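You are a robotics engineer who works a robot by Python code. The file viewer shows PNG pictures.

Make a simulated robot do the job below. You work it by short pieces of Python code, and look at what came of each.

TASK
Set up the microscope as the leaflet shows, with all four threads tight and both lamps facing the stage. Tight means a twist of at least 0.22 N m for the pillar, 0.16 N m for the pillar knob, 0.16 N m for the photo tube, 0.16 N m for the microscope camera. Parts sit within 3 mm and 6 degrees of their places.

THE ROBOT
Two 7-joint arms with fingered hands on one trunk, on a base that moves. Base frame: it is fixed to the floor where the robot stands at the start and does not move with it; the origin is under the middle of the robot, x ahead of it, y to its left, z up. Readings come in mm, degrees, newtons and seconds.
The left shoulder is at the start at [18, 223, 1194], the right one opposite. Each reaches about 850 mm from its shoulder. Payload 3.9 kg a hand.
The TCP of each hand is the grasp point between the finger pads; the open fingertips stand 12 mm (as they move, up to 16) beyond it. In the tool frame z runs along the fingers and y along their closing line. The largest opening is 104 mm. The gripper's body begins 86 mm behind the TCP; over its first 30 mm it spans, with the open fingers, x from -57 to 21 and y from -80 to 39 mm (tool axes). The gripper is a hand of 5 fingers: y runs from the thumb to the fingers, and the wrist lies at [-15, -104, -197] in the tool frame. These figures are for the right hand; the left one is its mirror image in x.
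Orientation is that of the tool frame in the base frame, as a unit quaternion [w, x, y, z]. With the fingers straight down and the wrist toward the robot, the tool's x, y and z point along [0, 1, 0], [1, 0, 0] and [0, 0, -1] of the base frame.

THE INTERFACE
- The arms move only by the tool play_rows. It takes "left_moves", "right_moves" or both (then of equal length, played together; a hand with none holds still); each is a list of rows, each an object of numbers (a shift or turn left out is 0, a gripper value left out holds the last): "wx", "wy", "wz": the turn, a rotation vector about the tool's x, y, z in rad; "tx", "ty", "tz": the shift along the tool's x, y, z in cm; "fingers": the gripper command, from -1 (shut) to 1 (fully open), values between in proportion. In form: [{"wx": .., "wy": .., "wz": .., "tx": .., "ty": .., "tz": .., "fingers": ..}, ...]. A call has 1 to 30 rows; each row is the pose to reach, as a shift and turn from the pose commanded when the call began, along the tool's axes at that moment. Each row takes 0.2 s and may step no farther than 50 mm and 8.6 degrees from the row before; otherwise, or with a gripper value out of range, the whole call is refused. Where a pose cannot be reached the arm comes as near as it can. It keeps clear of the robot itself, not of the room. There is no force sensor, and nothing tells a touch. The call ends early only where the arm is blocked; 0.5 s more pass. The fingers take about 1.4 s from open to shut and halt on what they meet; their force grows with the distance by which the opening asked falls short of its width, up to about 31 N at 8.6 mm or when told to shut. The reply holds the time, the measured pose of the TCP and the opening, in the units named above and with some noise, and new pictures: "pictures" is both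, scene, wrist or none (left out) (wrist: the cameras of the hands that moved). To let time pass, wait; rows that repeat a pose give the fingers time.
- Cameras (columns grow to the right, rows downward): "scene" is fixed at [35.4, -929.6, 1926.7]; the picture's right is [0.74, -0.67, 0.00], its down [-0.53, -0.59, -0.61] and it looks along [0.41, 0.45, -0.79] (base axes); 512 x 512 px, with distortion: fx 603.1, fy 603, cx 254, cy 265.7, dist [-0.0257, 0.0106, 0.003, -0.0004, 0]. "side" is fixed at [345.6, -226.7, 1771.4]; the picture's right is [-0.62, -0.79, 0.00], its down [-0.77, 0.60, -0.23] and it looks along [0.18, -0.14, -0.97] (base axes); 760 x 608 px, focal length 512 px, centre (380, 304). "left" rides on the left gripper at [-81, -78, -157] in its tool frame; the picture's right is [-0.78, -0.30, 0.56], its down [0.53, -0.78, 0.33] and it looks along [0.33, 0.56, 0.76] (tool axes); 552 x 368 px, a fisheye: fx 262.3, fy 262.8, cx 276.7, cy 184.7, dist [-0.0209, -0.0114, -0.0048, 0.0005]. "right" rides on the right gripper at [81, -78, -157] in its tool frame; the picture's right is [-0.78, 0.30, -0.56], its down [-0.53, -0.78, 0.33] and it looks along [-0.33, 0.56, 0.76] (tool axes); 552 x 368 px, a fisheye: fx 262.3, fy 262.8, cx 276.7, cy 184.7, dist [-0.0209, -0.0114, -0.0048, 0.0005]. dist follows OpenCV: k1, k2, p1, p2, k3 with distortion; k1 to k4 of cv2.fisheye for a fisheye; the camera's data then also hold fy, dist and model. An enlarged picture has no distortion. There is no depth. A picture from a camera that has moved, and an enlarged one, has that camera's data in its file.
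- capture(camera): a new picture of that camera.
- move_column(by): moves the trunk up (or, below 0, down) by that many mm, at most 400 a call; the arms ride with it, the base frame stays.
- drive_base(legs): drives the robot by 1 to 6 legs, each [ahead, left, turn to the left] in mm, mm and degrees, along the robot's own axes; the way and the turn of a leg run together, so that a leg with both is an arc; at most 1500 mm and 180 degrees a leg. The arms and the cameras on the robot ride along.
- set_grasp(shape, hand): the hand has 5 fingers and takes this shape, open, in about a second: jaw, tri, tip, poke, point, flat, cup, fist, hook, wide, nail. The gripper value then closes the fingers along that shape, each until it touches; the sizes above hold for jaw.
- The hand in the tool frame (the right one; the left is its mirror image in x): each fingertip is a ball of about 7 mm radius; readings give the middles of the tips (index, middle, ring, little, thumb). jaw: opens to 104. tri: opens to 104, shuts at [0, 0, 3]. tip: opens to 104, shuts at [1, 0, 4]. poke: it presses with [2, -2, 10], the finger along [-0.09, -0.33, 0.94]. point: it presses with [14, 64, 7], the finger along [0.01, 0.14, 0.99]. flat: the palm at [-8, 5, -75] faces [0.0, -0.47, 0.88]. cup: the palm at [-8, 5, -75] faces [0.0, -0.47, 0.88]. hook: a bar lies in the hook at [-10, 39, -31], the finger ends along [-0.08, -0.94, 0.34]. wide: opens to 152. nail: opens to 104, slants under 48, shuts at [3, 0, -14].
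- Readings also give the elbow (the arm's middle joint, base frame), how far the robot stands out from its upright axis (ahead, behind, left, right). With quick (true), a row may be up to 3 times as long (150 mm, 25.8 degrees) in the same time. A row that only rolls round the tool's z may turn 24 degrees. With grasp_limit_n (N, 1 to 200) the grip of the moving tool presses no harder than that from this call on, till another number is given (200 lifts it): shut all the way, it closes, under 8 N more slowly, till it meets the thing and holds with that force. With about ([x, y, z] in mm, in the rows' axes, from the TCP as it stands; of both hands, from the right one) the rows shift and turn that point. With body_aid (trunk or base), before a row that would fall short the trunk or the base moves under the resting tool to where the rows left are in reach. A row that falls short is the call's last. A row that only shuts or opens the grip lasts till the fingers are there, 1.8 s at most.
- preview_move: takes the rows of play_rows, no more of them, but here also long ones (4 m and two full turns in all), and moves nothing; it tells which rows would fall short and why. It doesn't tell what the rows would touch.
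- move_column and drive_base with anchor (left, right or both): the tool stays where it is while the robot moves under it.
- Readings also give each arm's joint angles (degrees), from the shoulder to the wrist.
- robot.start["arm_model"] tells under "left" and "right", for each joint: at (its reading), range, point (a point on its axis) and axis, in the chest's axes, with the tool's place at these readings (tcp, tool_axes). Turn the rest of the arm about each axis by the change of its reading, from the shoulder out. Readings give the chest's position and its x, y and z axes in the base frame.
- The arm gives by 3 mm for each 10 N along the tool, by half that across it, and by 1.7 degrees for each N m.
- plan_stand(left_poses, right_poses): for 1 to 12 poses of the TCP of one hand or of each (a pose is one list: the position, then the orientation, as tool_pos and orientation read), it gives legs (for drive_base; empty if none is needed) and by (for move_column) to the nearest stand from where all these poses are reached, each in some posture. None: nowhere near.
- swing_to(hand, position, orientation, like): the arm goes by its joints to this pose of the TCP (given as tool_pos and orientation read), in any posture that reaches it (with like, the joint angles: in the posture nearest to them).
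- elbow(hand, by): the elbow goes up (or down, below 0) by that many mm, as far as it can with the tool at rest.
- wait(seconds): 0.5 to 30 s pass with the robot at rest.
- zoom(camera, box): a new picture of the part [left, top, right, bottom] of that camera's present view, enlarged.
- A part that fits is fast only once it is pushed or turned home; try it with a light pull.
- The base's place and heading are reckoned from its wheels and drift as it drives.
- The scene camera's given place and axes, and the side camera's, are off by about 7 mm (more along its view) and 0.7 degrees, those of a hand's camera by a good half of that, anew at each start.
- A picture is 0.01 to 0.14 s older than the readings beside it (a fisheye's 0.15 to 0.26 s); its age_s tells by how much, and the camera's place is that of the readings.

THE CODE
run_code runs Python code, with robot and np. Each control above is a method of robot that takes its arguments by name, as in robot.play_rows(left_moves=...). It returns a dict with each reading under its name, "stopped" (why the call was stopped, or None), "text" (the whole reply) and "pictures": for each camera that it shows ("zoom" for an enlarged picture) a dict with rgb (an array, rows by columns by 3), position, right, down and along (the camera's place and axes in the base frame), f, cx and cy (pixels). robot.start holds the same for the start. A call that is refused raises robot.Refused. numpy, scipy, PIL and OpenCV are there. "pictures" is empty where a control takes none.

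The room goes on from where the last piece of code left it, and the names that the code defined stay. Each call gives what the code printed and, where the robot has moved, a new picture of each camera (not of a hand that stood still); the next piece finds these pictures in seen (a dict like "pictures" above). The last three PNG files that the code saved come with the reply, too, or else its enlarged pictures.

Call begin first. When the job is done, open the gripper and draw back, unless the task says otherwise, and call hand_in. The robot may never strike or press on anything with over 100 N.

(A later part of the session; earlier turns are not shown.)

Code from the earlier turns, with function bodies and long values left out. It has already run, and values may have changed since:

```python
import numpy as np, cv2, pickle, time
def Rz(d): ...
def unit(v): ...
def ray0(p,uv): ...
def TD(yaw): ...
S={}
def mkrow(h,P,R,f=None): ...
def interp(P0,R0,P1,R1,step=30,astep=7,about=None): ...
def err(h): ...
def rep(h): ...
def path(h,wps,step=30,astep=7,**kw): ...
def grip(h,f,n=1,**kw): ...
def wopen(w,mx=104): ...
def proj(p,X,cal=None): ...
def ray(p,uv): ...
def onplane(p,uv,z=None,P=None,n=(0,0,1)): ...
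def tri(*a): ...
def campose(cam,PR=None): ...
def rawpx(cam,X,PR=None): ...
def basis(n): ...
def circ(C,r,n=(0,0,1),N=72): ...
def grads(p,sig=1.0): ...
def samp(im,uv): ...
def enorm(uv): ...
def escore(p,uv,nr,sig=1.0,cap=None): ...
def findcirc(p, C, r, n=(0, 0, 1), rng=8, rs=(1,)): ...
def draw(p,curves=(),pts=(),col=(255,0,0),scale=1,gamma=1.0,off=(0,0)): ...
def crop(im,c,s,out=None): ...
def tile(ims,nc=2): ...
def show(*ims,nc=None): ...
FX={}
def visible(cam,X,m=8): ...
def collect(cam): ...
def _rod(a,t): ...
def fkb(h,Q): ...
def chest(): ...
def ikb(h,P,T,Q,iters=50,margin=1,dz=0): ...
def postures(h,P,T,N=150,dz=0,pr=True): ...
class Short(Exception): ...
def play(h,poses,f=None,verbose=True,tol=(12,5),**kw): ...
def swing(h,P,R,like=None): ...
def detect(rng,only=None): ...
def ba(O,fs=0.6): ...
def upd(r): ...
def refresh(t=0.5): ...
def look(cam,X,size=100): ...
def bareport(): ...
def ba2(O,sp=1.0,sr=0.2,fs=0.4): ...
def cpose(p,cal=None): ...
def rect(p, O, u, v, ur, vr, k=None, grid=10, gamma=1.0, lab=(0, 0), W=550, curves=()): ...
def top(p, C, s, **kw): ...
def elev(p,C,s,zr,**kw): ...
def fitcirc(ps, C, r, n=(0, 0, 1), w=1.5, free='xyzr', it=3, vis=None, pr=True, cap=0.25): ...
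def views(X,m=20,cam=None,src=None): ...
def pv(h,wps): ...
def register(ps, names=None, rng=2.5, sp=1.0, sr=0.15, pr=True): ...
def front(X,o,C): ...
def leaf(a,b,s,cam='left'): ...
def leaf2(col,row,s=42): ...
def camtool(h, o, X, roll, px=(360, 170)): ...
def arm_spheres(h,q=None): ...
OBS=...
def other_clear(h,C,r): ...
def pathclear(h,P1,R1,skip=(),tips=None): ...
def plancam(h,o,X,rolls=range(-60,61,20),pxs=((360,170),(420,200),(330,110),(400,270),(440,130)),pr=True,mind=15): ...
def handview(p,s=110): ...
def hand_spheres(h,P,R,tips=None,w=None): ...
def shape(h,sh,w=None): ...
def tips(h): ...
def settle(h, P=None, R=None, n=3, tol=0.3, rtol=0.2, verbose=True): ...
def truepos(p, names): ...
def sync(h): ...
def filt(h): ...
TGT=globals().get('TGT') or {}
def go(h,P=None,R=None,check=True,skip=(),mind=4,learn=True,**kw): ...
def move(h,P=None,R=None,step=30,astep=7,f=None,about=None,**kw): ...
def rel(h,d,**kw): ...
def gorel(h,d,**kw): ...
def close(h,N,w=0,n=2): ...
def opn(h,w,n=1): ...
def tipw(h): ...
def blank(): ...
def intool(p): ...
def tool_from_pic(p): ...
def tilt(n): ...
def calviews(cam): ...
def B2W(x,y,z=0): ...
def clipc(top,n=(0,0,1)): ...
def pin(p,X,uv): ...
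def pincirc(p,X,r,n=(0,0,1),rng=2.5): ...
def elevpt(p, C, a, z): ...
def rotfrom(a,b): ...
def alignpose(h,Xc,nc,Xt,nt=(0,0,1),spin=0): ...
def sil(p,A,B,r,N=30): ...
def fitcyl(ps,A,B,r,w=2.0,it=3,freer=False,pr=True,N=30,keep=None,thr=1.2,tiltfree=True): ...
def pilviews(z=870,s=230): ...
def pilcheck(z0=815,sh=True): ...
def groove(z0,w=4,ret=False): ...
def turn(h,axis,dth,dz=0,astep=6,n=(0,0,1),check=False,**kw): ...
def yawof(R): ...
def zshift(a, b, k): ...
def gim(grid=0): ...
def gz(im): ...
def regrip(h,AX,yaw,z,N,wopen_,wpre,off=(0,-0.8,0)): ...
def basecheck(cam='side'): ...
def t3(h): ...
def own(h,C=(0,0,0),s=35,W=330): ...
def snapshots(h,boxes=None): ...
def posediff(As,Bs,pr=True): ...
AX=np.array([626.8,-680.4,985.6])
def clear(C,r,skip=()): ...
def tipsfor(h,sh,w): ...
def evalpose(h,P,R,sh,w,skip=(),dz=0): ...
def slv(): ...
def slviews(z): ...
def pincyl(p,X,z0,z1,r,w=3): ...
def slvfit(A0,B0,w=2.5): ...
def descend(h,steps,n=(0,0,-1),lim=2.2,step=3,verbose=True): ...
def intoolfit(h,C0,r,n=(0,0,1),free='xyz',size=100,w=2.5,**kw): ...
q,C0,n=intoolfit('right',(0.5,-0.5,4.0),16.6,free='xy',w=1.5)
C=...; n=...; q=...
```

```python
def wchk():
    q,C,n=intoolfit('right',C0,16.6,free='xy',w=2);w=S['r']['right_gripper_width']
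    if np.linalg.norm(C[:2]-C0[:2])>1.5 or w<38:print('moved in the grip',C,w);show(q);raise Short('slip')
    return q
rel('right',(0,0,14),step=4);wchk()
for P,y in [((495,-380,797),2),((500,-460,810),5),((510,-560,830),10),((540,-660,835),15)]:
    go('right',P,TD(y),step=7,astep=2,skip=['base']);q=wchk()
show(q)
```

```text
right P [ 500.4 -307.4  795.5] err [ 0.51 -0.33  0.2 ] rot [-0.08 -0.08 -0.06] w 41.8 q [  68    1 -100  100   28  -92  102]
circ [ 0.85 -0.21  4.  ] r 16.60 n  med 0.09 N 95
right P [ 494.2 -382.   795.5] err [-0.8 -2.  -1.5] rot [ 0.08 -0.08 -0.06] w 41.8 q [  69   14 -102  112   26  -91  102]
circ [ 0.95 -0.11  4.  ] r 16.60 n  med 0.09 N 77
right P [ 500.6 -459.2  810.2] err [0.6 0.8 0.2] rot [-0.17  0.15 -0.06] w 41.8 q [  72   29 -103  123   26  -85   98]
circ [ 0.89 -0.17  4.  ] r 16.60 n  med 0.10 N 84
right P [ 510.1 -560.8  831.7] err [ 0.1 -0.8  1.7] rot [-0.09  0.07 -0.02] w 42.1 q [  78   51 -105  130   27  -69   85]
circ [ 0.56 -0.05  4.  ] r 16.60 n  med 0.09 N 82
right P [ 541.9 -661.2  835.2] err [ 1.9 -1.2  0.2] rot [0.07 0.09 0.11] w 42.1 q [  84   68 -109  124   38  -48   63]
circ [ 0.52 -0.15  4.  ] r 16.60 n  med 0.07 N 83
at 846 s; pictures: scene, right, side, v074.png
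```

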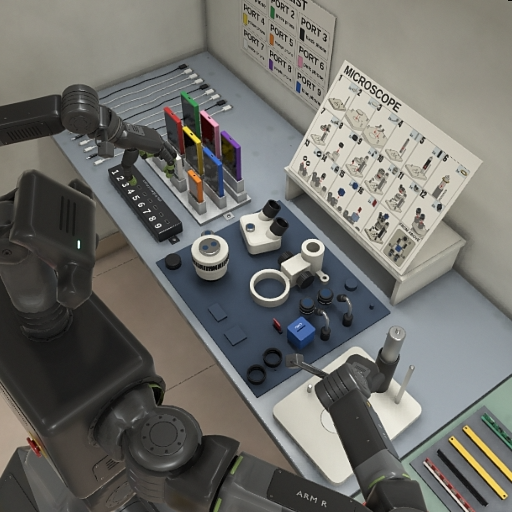

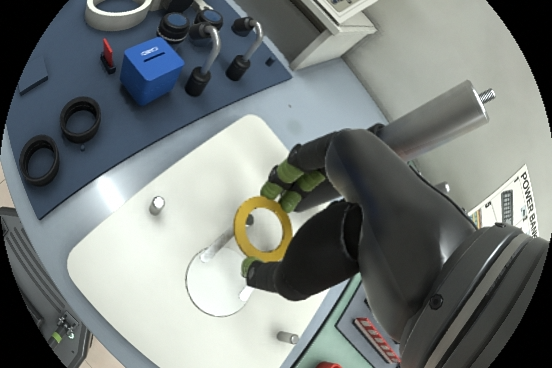

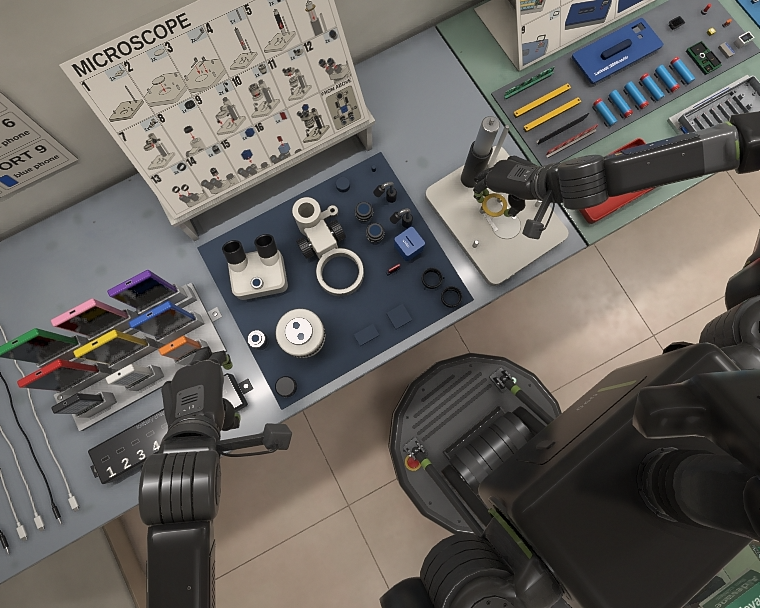

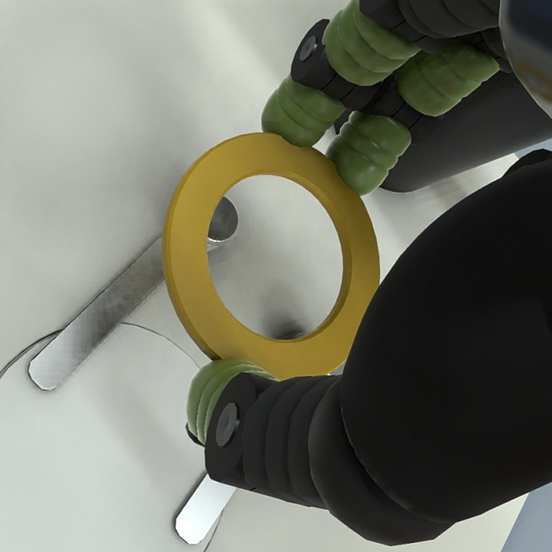

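```python
go('right',(530,-670,1020),TD(20),step=9,astep=2,skip=['base']);wchk()
R=TD(20);P=np.array([AX[0],AX[1],1012.])-R@[0.6,-0.1,0]
go('right',P+[0,0,8],R,step=7);wchk();go('right',P,R,step=4,mind=0);wchk()
opn('left',30)
PRl=plancam('left',(600,-420,1060),(627,-680,995),rolls=range(-60,61,20),mind=40)
print(pathclear('left',*PRl))
go('left',(580,-330,1050),TD(-40));go('left',*PRl,mind=25)
pl=look('left',AX+[0,0,10],110);pincyl(pl,AX,945,980,15.95)
pr_=look('right',AX+[0,0,10],100)
show(elev(pl,AX,40,(955,1035),grid=5),draw(pr_,[circ(AX,14.5)]))
```

```text
right P [ 531.3 -670.4 1019.5] err [ 1.3 -0.4 -0.5] rot [ 0.29  0.22 -0.05] w 40.9 q [105  76 -94 129  76 -64  38]
circ [ 1.08 -0.08  4.  ] r 16.60 n  med 0.07 N 75
right P [ 627.5 -680.  1020.7] err [0.4  0.93 0.7 ] rot [-0.09  0.07 -0.05] w 40.9 q [104  64 -97 108  80 -59  28]
circ [ 1.2  -0.08  4.  ] r 16.60 n  med 0.09 N 76
right P [ 626.5 -679.9 1011.8] err [-0.6   1.03 -0.2 ] rot [-0.19  0.13 -0.05] w 40.9 q [104  64 -97 108  79 -58  29]
circ [ 1.17 -0.1   4.  ] r 16.60 n  med 0.08 N 74
left width 31.4 tips [[-7.7, 21.6, 4.0], [7.3, 21.9, 4.1], [24.5, -7.3, -56.3], [36.1, -7.9, -61.9], [0.0, -23.4, 3.1]]
cam pose [ 660.77 -526.02  910.47] z [-0.23 -0.77 -0.6 ] y [ 0.92 -0.37  0.11] [ 70.  21. -86.  77.  99. -18.  29.] clear 54.3 (440, 130) -60
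[(54.3, 'lamp2'), (55.9, 'lamp1'), (84.1, 'eye2')]
left P [ 579.6 -327.7 1049. ] err [-0.4  2.3 -1. ] rot [0.1  0.05 0.05] w 31.4 q [110  45 -97 114  84 -58  34]
left P [ 660.7 -528.4  911.2] err [-0.07 -2.38  0.73] rot [-0.02  0.37  0.02] w 31.0 q [ 71  22 -86  79  99 -18  31]
pincyl left [-0.31 -0.03  0.  ] 0.13
at 866 s; pictures: scene, right, left, side, v075.png
```

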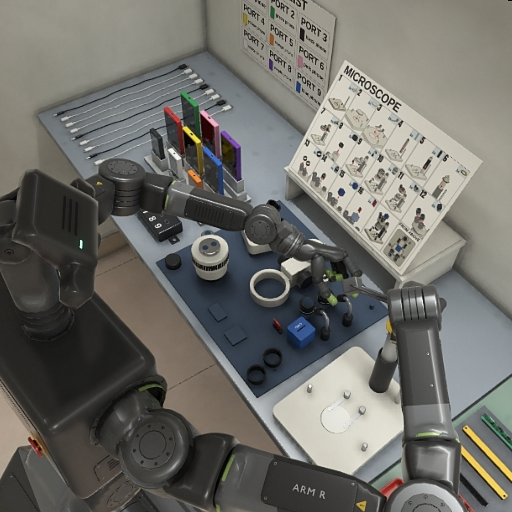

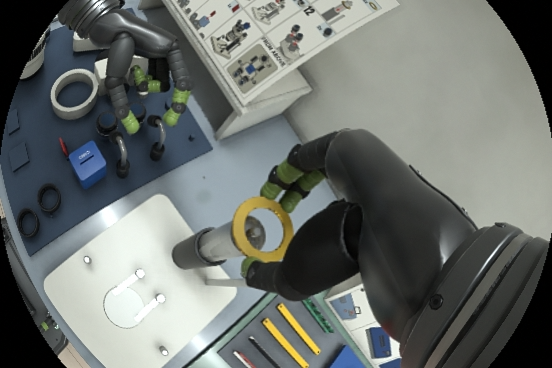

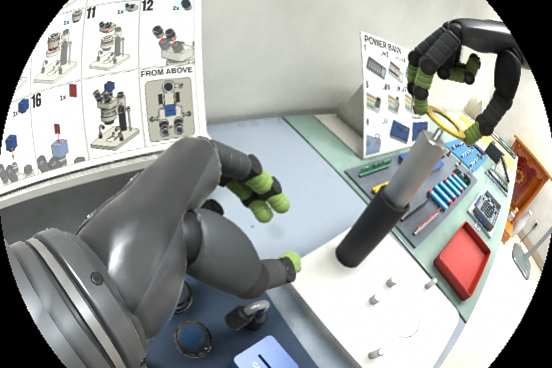

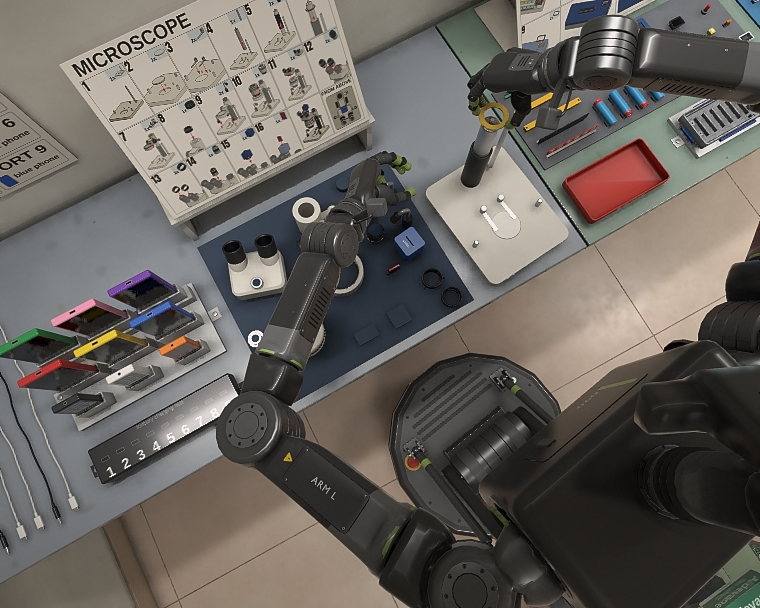

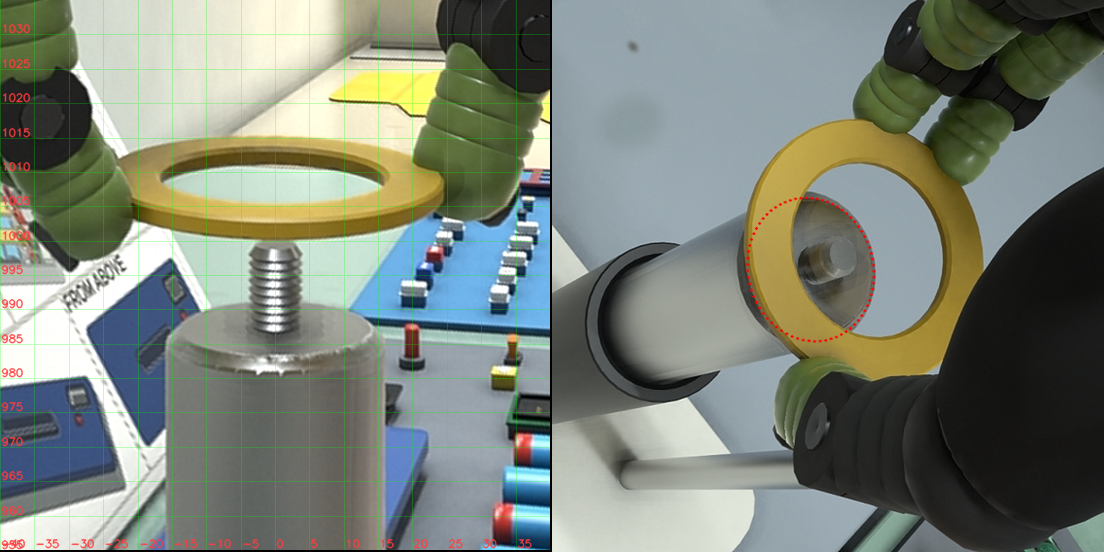

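```python
STP=AX+[0,0,12.2]
uv=elevpt(pl,AX,-0.1,999.3);print(pin(pl,STP,uv));LF=pl['fix'];print(pin(pr_,STP,(285,255)))
C,r,n=fitcirc([pl,pr_],(AX[0],AX[1],1008.3),24.9,free='xyzn',w=1.5,vis=lambda X,o,C:~front(X,o,C));print(tilt(n),C-AX)
C2,r2,n2=fitcirc([pl,pr_],C,16.5,n,free='xyzr',w=1.0);print(C2-AX)
show(elev(pl,AX,40,(955,1035),grid=5,curves=[circ(C,r,n),circ(C2,r2,n2),circ(AX,14.5)]),draw(pr_,[circ(C,r,n),circ(C2,r2,n2),circ(AX,14.5),circ(STP,3.2,N=16)]))
```

```text
[-0.36  0.31 -1.42]
[ 0.44 -0.9   0.47]
circ [ 627.58 -681.37 1007.92] r 24.90 n [-0.018, 0.049, 0.999] med 0.08 N 85
[-1.01  2.78] [ 0.78 -0.97 22.32]
circ [ 627.55 -681.61 1007.71] r 16.12 n  med 0.11 N 186
[ 0.75 -1.21 22.11]
at 866 s; pictures: v076.png
```

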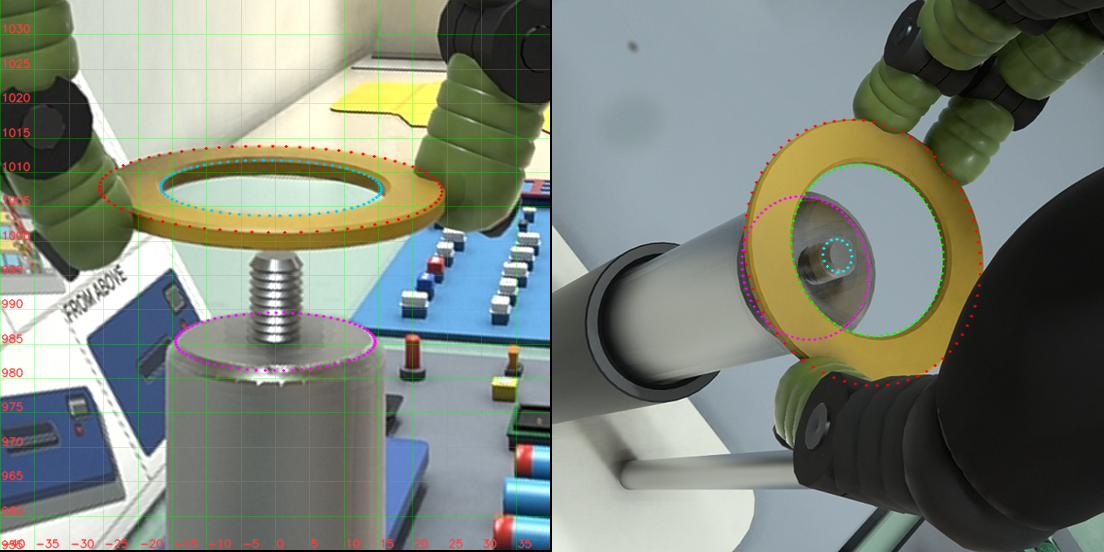

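```python
move('right',*alignpose('right',C,n,AX+[0,0,7]),step=3,astep=1.5)
def wfit(z):
    pl=look('left',AX+[0,0,0],110);pl['fix']=LF;pr_=look('right',AX,100);pincirc(pr_,STP,3.2,rng=2)
    C,r,n=fitcirc([pl,pr_],(AX[0],AX[1],z),24.9,free='xyzn',w=1.5,vis=lambda X,o,C:~front(X,o,C));print(tilt(n),C-AX)
    show(elev(pl,AX,40,(945,1025),grid=5,curves=[circ(C,r,n)]),draw(pr_,[circ(C,r,n),circ(AX,14.5,N=24),circ(STP,3.2,N=16)]))
    return C,n
C,n=wfit(992.6)
```

```text
right P [ 628.9 -680.3  997.1] err [ 2.51 -0.14  0.4 ] rot [-0.13 -0.21 -0.05] w 42.0 q [104  65 -99 108  80 -55  28]
pin right [-0.09 -0.48  0.07] 2.4
circ [ 626.3  -678.91  992.62] r 24.90 n [-0.009, -0.026, 1.0] med 0.11 N 77
[-0.52 -1.51] [-0.5   1.49  7.02]
at 868 s; pictures: scene, right, side, v077.png
```

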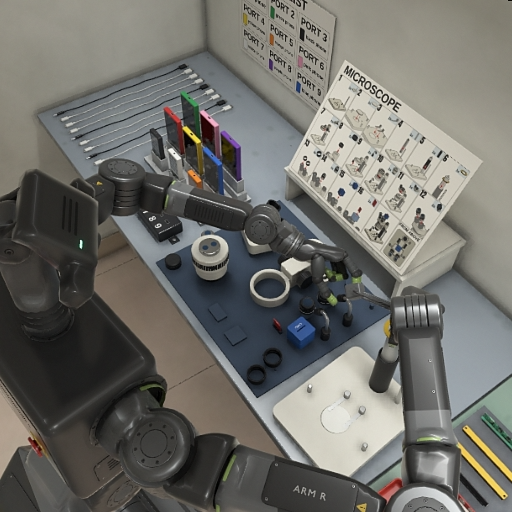

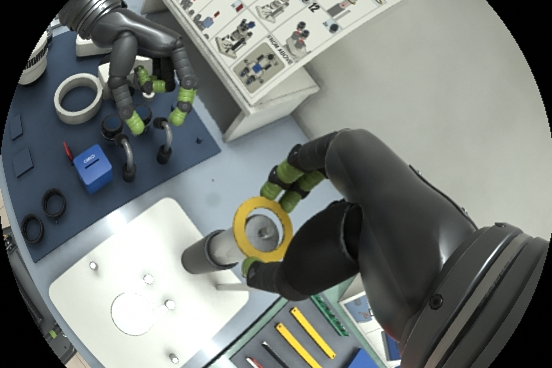

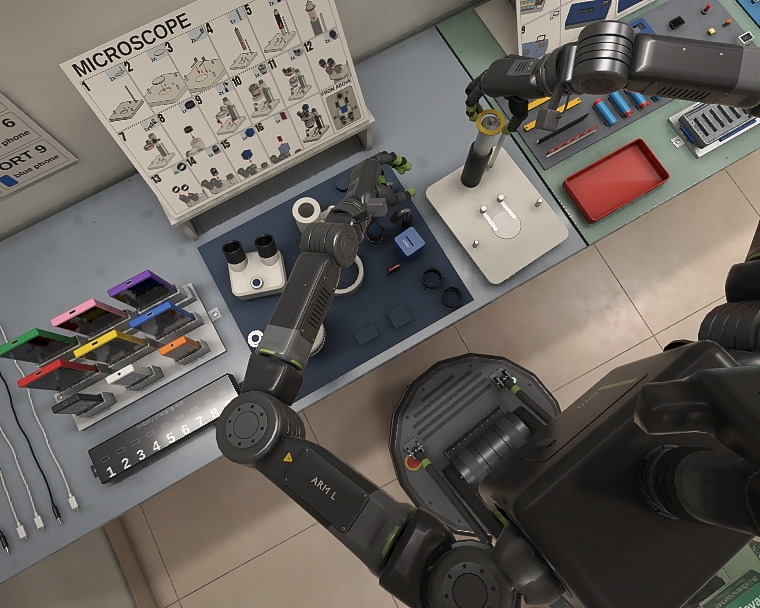

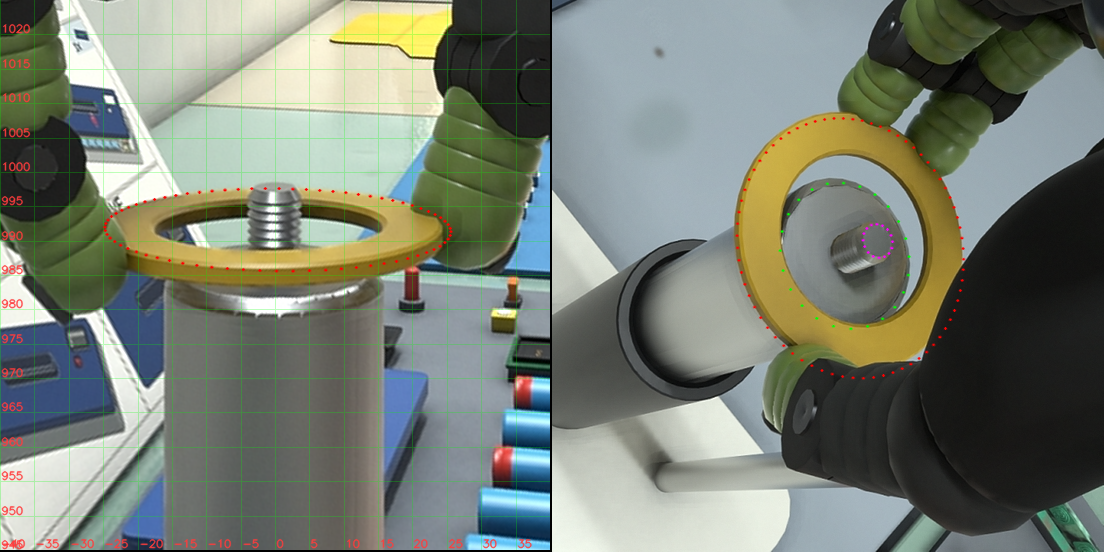

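```python
def lat(ps,X,s,zr,W=440,**kw):
    ims=[]
    for p in ps:
        o,_=cpose(p);d=unit((np.array(X)-o)*[1,1,0]);print(p['cam'],'right =',np.array([d[1],-d[0]]).round(2),'tan elev %.2f'%((o[2]-X[2])/np.linalg.norm((o-X)[:2])))
        ims.append(elev(p,X,s,zr,W=W,**kw))
    return ims
def perp(p,X,s,W=440,grid=5,**kw):
    # view on the plane square to the line of sight through X; right is horizontal
    o,_=cpose(p);d=unit(np.array(X)-o);u=unit(np.cross(d,[0,0,1]));v=np.cross(u,d);print(p['cam'],'right',u[:2].round(2),'up',v.round(2))
    return rect(p,X,u,v,(-s,s),(-s,s),W=W,grid=grid,**kw)
ps_=[look(c,AX,100) for c in ('right','side','scene')]
show(*[perp(p,AX+[0,0,3],30,W=520) for p in ps_],nc=3)
```

```text
right right [-0.39 -0.92] up [ 0.79 -0.34  0.52]
side right [-0.85 -0.52] up [ 0.43 -0.71  0.56]
scene right [ 0.39 -0.92] up [0.76 0.32 0.56]
at 868 s; pictures: v078.png
```

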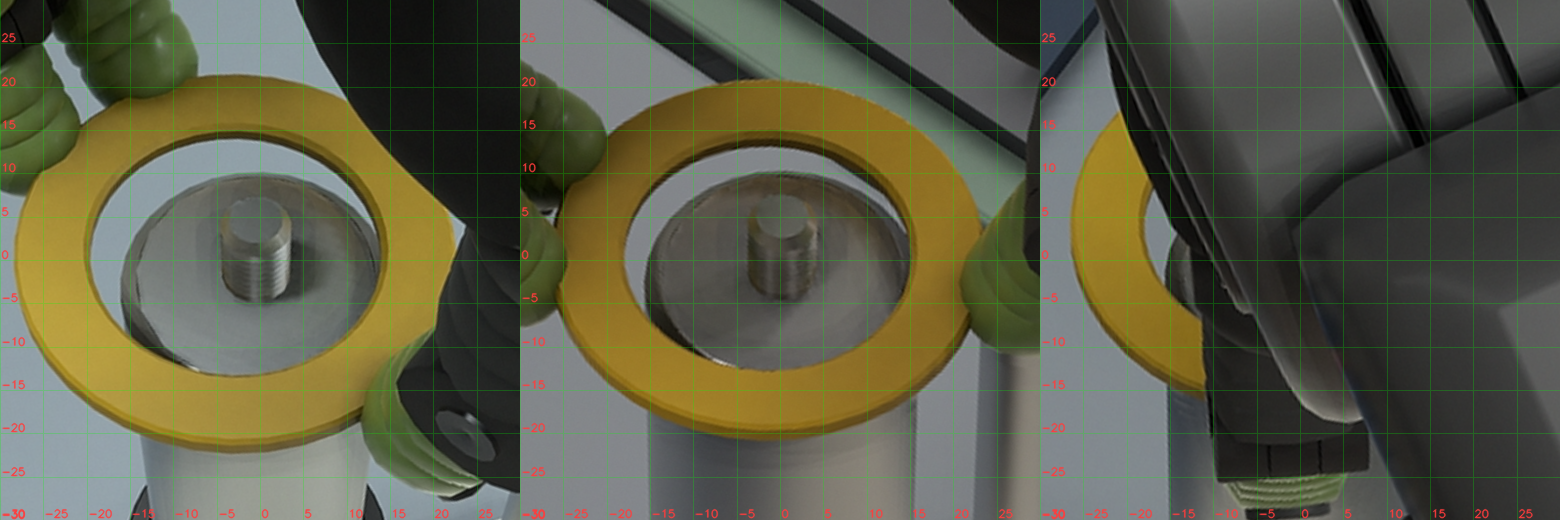

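```python
rel('right',(-0.4,-2.5,0),step=2)
ps_=[look(c,AX,100) for c in ('right','side','left')]
show(*[perp(p,AX+[0,0,3],30,W=520) for p in ps_],nc=3)
```

```text
right P [ 626.1 -681.9  997. ] err [0.11 0.76 0.3 ] rot [-0.13 -0.21 -0.05] w 42.0 q [103  65 -99 108  81 -54  28]
right right [-0.35 -0.94] up [ 0.8  -0.3   0.51]
side right [-0.85 -0.52] up [ 0.43 -0.71  0.56]
left right [-1.  -0.1] up [ 0.03 -0.27  0.96]
at 870 s; pictures: scene, right, side, v079.png
```

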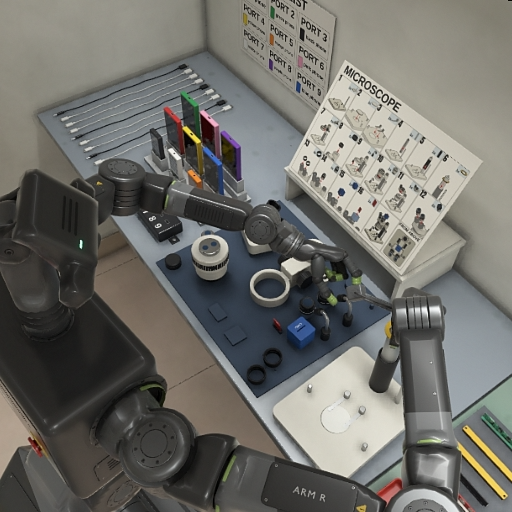

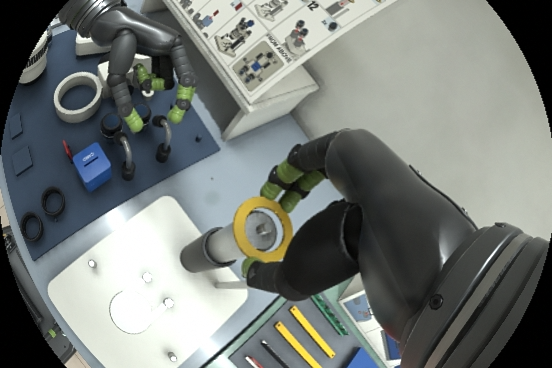

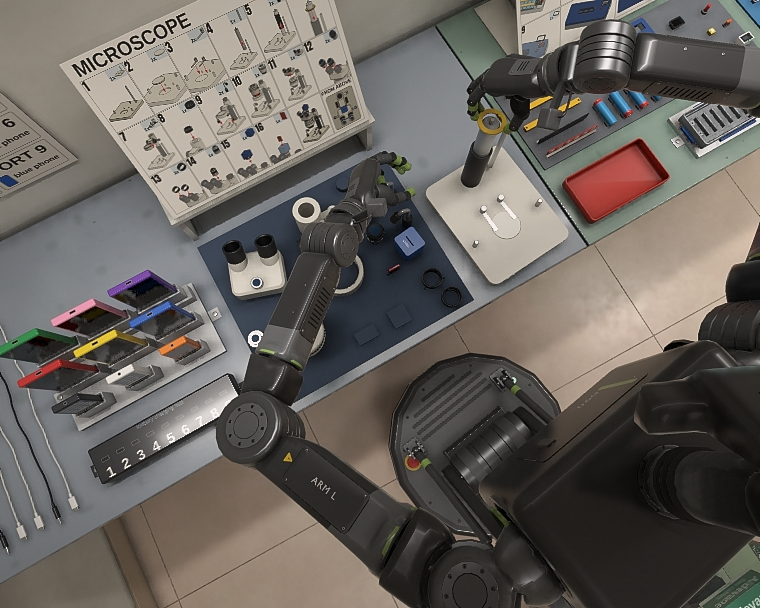

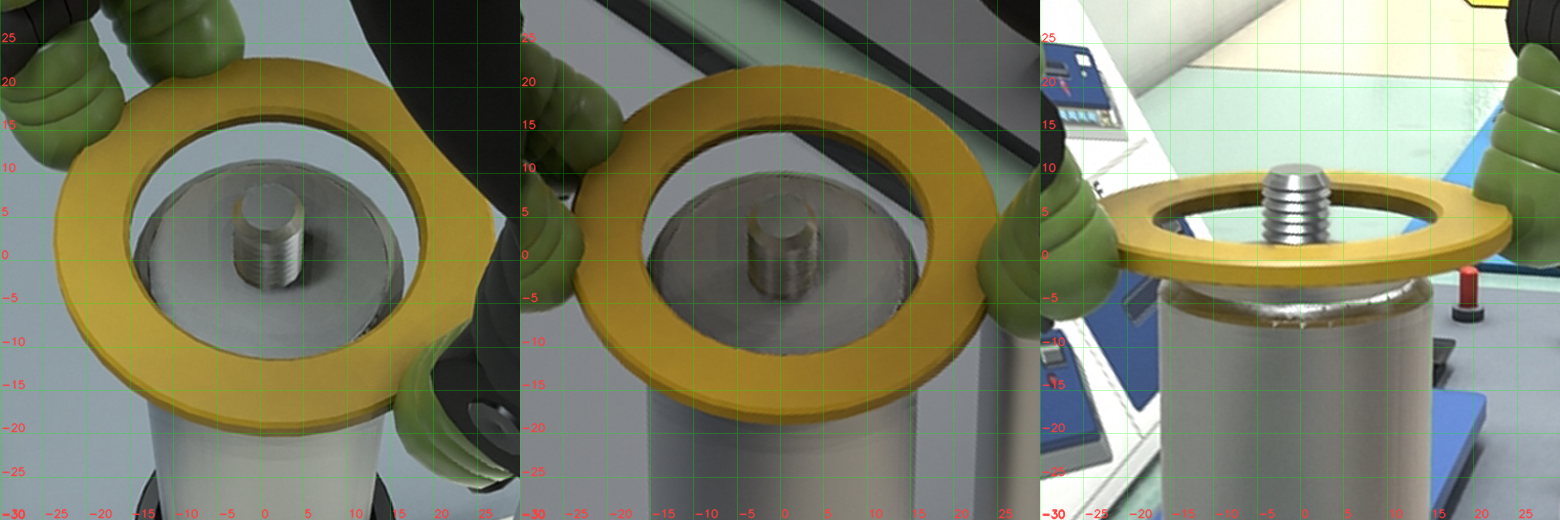

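```python
rel('right',(0,0.3,-3),step=1.5);descend('right',[3,4,4],step=1.5)
a=perp(look('left',AX,100),AX,35,W=520)
descend('right',[8,8,4],step=2.5);tips('right')
b=perp(look('left',AX-[0,0,10],130),AX-[0,0,10],50,W=520,grid=10);show(a,b)
```

```text
right P [ 627.2 -682.9  994.2] err [ 1.21 -0.54  0.5 ] rot [-0.13 -0.21 -0.05] w 42.0 q [103  65 -99 108  80 -54  28]
z 991.2 lag 0.5 side [1.2 0.8 0. ] rot [-0.1 -0.2 -0.1] w 42.0
z 986.7 lag -0.0 side [0.8 0.1 0. ] rot [-0.1 -0.2 -0.1] w 42.1
z 983.1 lag 0.4 side [1.9 0.5 0. ] rot [-0.1 -0.2 -0.1] w 42.1
left right [-1.  -0.1] up [ 0.03 -0.28  0.96]
z 974.2 lag -0.5 side [1.  0.5 0. ] rot [-0.1 -0.2 -0.1] w 42.1
z 967.1 lag 0.4 side [ 1.3 -0.   0. ] rot [-0.1 -0.2 -0.1] w 42.1
z 962.2 lag -0.5 side [1.7 0.3 0. ] rot [-0.1 -0.2 -0.1] w 42.1
right width 42.1 tips [[9.2, 28.1, 4.8], [-9.4, 28.6, 4.4], [-25.2, -4.5, -63.9], [-37.2, -5.8, -69.5], [-0.1, -29.8, 3.0]]
left right [-1.  -0.1] up [ 0.03 -0.31  0.95]
at 878 s; pictures: scene, right, side, v080.png
```

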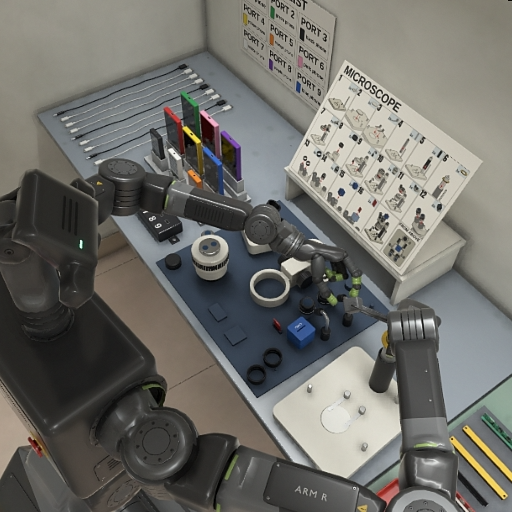

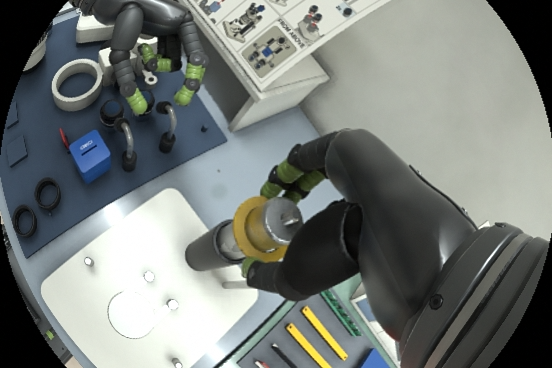

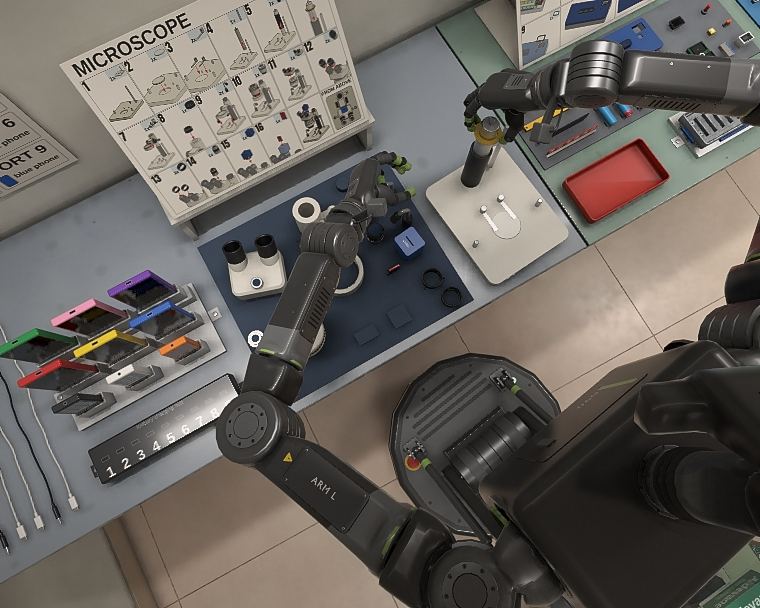

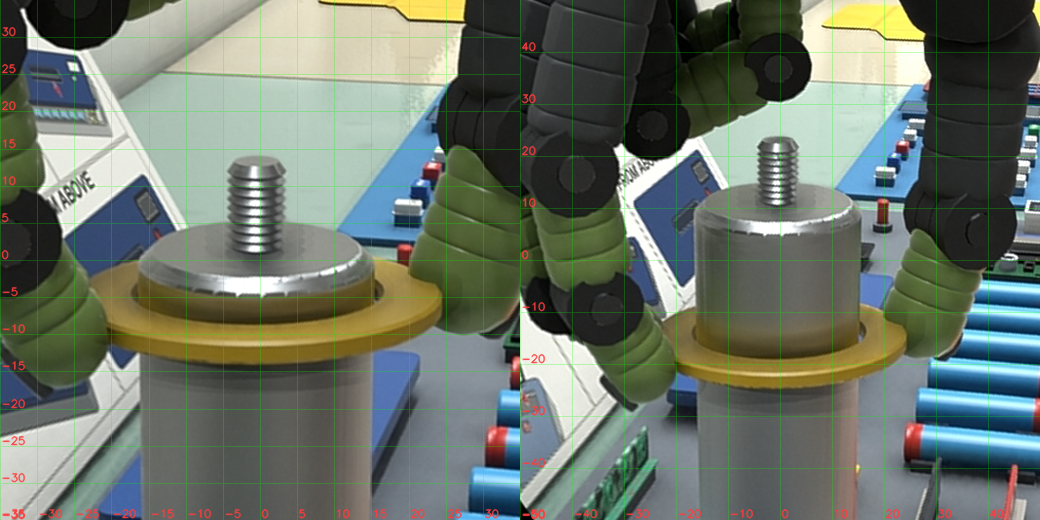

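```python
descend('right',[5,4],step=2.5);opn('right',62);rel('right',(0,0,70),step=12)
go('right',(580,-800,1060),TD(20))
pl=look('left',(AX[0],AX[1],915),110);pl['fix']=LF;pc=look('scene',(AX[0],AX[1],915),110);ps=look('side',(AX[0],AX[1],915),110)
C,r,n=fitcirc([ps,pc],(AX[0],AX[1],904.5),24.9,free='xyzn',w=2.5);print(tilt(n))
show(elev(pl,AX,40,(875,955),grid=5),draw(pc,[circ(C,r,n)]))
```

```text
z 958.1 lag 0.4 side [-0.3  0.9  0. ] rot [-0.1 -0.2 -0.1] w 42.1
z 954.3 lag 0.6 side [1.5 0.5 0. ] rot [-0.1 -0.2 -0.1] w 42.1
right width 63.8 tips [[9.0, 37.5, 4.1], [-8.9, 38.0, 4.1], [-25.0, -7.4, -55.3], [-36.8, -8.1, -63.7], [-0.1, -39.5, 3.7]]
right P [ 629.7 -682.1 1024.2] err [3.71 0.26 0.5 ] rot [-0.13 -0.21 -0.05] w 64.0 q [107  65 -98 107  84 -58  27]
right P [ 581.9 -797.5 1060.8] err [1.9 2.5 0.8] rot [ 0.16  0.03 -0.21] w 64.0 q [109  81 -93 106  92 -66   7]
circ [ 626.52 -680.69  904.13] r 24.90 n [-0.034, 0.051, 0.998] med 0.12 N 147
[-1.94  2.9 ]
at 885 s; pictures: scene, right, side, v081.png
```

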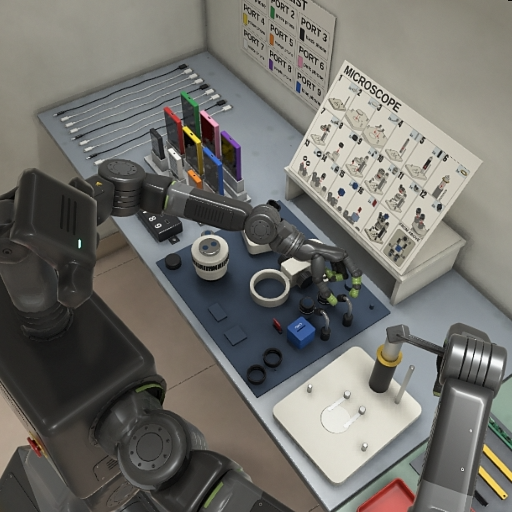

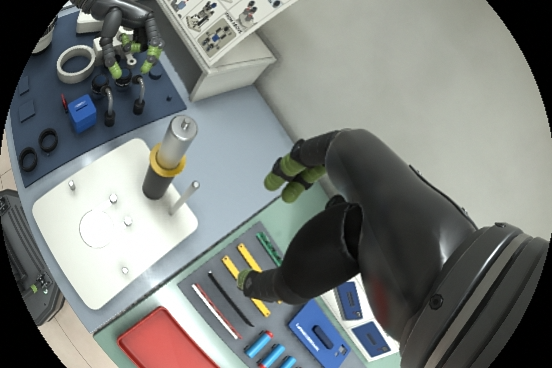

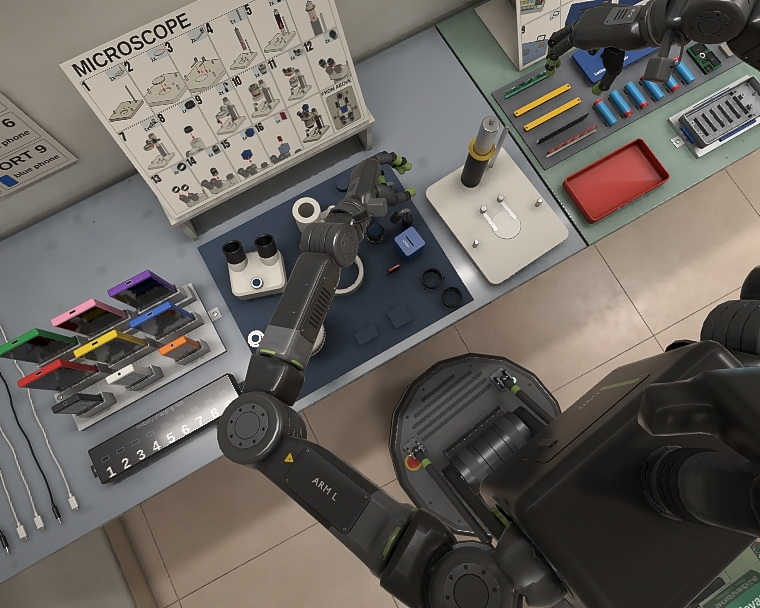

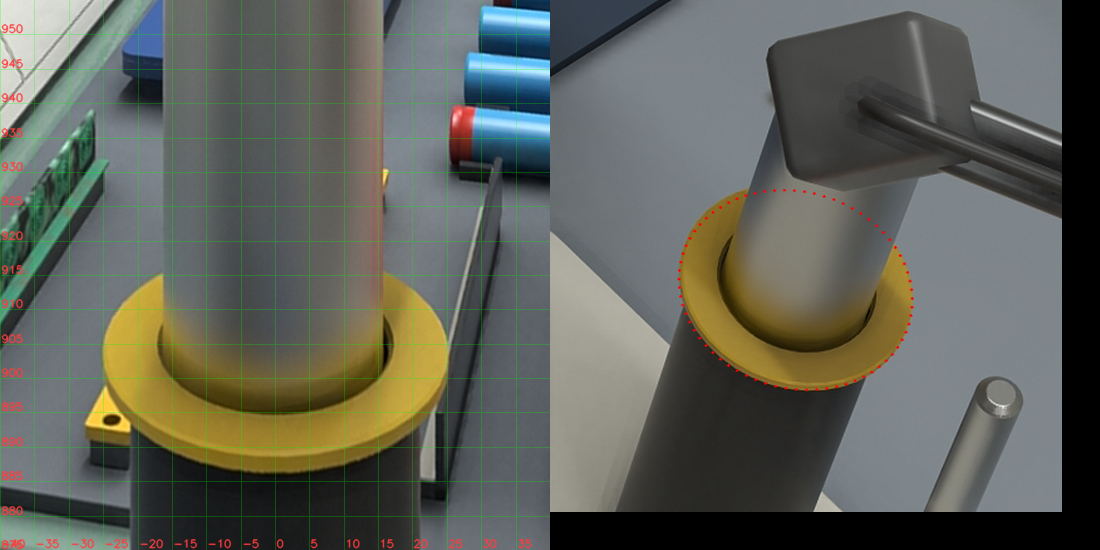

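```python
OBS['washer']=(AX[0],AX[1],25,901,905);FX.pop('washer')
go('left',(600,-380,1020),TD(-40));go('left',(620,-230,960),TD(-45))
HB=np.array([754.8,-357.4,841.]);HR=np.array([631.2,-341.5,789.])
pl=look('left',(700,-350,800),210);register([pl],['eye1','eye2'])
go('left',(540,-100,1030),TD(-20))
ps=look('side',(700,-350,800),230);pc=look('scene',(700,-350,800),230)
C1,r1,_=fitcirc([ps,pc,pl],HB,16.3);fitcirc([ps,pc,pl],C1,27,vis=lambda X,o,C:~front(X,o,C))
C2,r2,_=fitcirc([ps,pc,pl],HR,38.3);fitcirc([ps,pc,pl],C2,46.8,vis=lambda X,o,C:~front(X,o,C))
C3,r3,_=fitcirc([ps,pc,pl],(748.3,-408.9,778.4),5)
HB,HR,HE=C1,C2,C3;HY=np.degrees(np.arctan2(*(HB-HR)[[1,0]]));print(HY,np.linalg.norm((HB-HR)[:2]),Rz(-HY)@(HE-HB))
show(pl,pc);show(ps)
```

```text
left P [ 600.9 -380.7 1019. ] err [ 0.9 -0.7 -1. ] rot [-0.42 -0.19 -0.2 ] w 31.0 q [ 109   35 -101  108   79  -53   40]
left P [ 618.6 -228.1  960. ] err [-1.4  1.9  0. ] rot [-0.06 -0.15 -0.08] w 31.0 q [ 101   56 -104  105   90  -45    5]
reg [-1.43 -0.43 -0.31] [ 0.    0.09 -0.12] [('eye1', 0.07), ('eye2', 0.02)]
left P [ 541.   -99.1 1030.5] err [1.  0.9 0.5] rot [ 0.16 -0.03 -0.2 ] w 31.0 q [111  82 -99 122  84 -63  22]
circ [ 755.36 -357.31  841.39] r 16.05 n  med 0.00 N 276
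circ [ 755.32 -357.3   841.07] r 26.89 n  med 0.02 N 141
circ [ 631.51 -341.22  788.2 ] r 38.27 n  med 0.09 N 276
circ [ 631.47 -341.19  789.9 ] r 46.85 n  med 0.09 N 137
circ [ 748.71 -408.89  778.45] r 5.05 n  med 0.09 N 276
-7.404103312369012 124.89536948839913 [  0.05 -52.   -62.93]
at 891 s; pictures: scene, left, side, v082.png, v083.png
```

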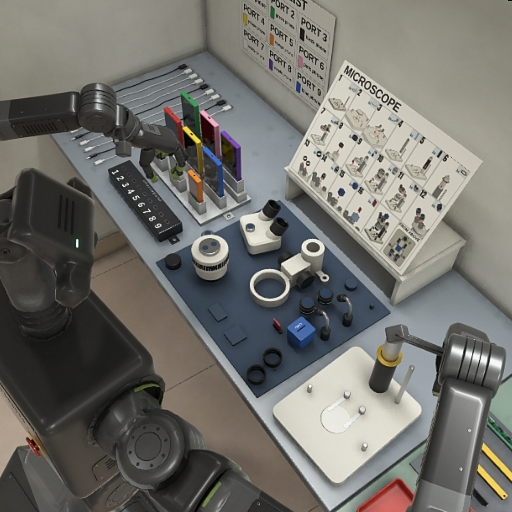

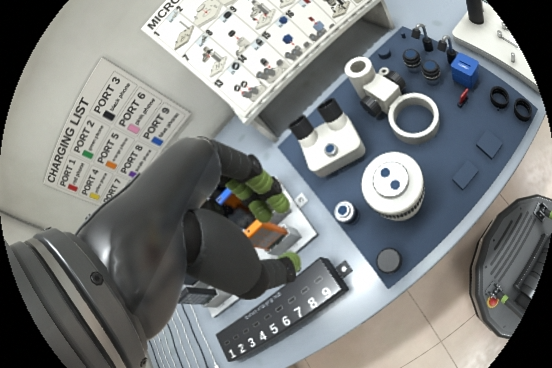

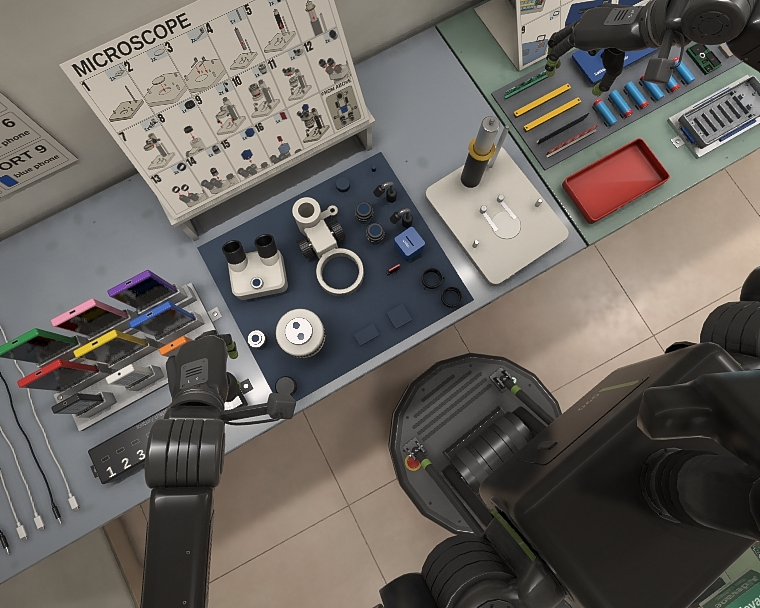

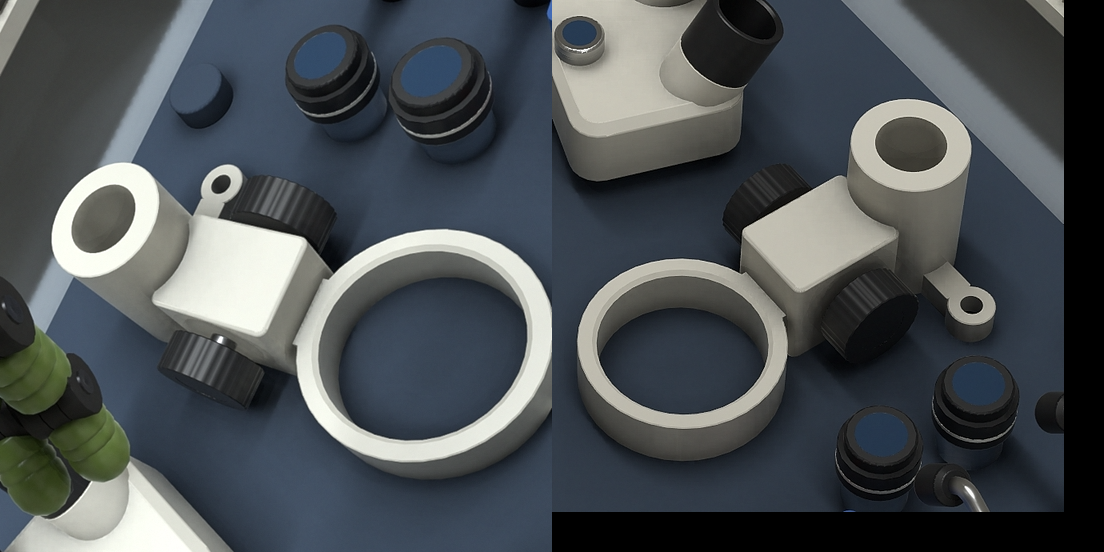

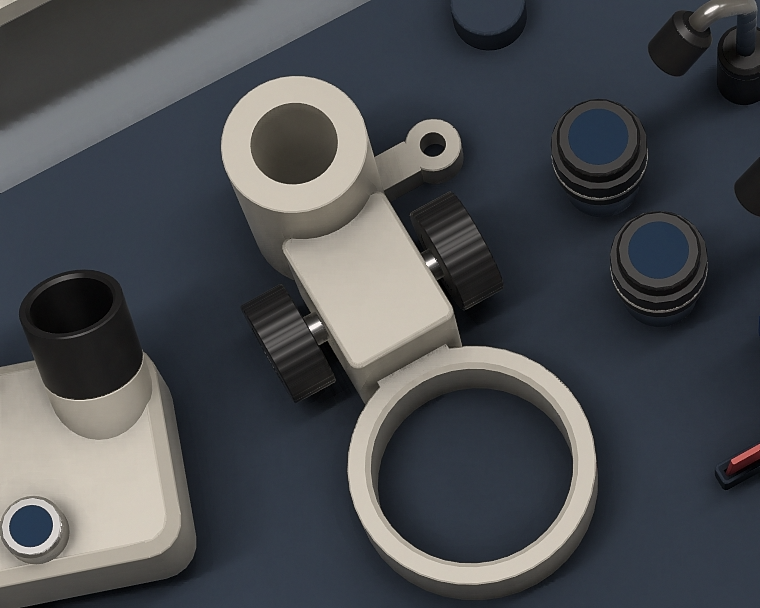

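```python
import time, inspect, os
s=''.join('##### lib%d\n'%i+open('lib%d.py'%i).read() for i in range(0,15) if os.path.exists('lib%d.py'%i))
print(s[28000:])
refresh(0.5)
a=look('side',(690,-350,800),300);b=look('scene',(690,-350,800),300)
c=dict(robot.capture(camera='side')['pictures']['side']);d=dict(robot.capture(camera='scene')['pictures']['scene'])
show(a,b);show(c,d)
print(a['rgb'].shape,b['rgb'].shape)
```

```text
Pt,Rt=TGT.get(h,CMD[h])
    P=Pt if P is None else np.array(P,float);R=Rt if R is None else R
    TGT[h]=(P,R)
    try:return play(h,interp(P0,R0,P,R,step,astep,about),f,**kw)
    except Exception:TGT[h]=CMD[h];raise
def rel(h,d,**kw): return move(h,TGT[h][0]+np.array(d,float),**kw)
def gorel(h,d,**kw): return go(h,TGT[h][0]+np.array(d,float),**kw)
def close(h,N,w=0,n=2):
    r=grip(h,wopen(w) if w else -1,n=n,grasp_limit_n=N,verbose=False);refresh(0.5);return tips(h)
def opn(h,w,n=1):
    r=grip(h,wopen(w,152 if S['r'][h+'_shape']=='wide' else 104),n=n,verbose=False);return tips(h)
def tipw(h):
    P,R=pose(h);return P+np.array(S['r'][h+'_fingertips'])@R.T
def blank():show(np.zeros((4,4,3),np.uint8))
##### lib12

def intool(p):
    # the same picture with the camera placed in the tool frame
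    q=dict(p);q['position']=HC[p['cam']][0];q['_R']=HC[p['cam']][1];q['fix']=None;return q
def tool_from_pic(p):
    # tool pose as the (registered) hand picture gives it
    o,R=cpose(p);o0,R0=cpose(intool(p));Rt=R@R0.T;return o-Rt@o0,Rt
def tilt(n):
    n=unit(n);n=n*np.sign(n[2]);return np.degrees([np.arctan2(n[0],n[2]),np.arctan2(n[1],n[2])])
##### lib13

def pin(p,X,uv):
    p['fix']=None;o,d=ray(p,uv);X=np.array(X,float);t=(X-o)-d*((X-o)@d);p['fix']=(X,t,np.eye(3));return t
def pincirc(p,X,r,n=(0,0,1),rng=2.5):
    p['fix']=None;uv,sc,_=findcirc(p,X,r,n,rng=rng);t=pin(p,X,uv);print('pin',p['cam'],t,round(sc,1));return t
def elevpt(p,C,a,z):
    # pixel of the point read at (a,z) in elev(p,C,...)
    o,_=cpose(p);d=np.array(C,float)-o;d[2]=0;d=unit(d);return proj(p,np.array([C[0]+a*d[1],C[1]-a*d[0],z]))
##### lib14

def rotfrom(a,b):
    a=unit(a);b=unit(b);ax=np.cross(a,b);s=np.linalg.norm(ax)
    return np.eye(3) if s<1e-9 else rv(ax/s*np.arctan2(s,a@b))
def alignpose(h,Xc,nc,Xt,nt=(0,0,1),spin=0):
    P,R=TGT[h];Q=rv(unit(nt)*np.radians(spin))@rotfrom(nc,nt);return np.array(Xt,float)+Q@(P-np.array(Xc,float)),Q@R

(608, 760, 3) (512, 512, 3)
at 892 s; pictures: scene, side, v084.png, v085.png
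```

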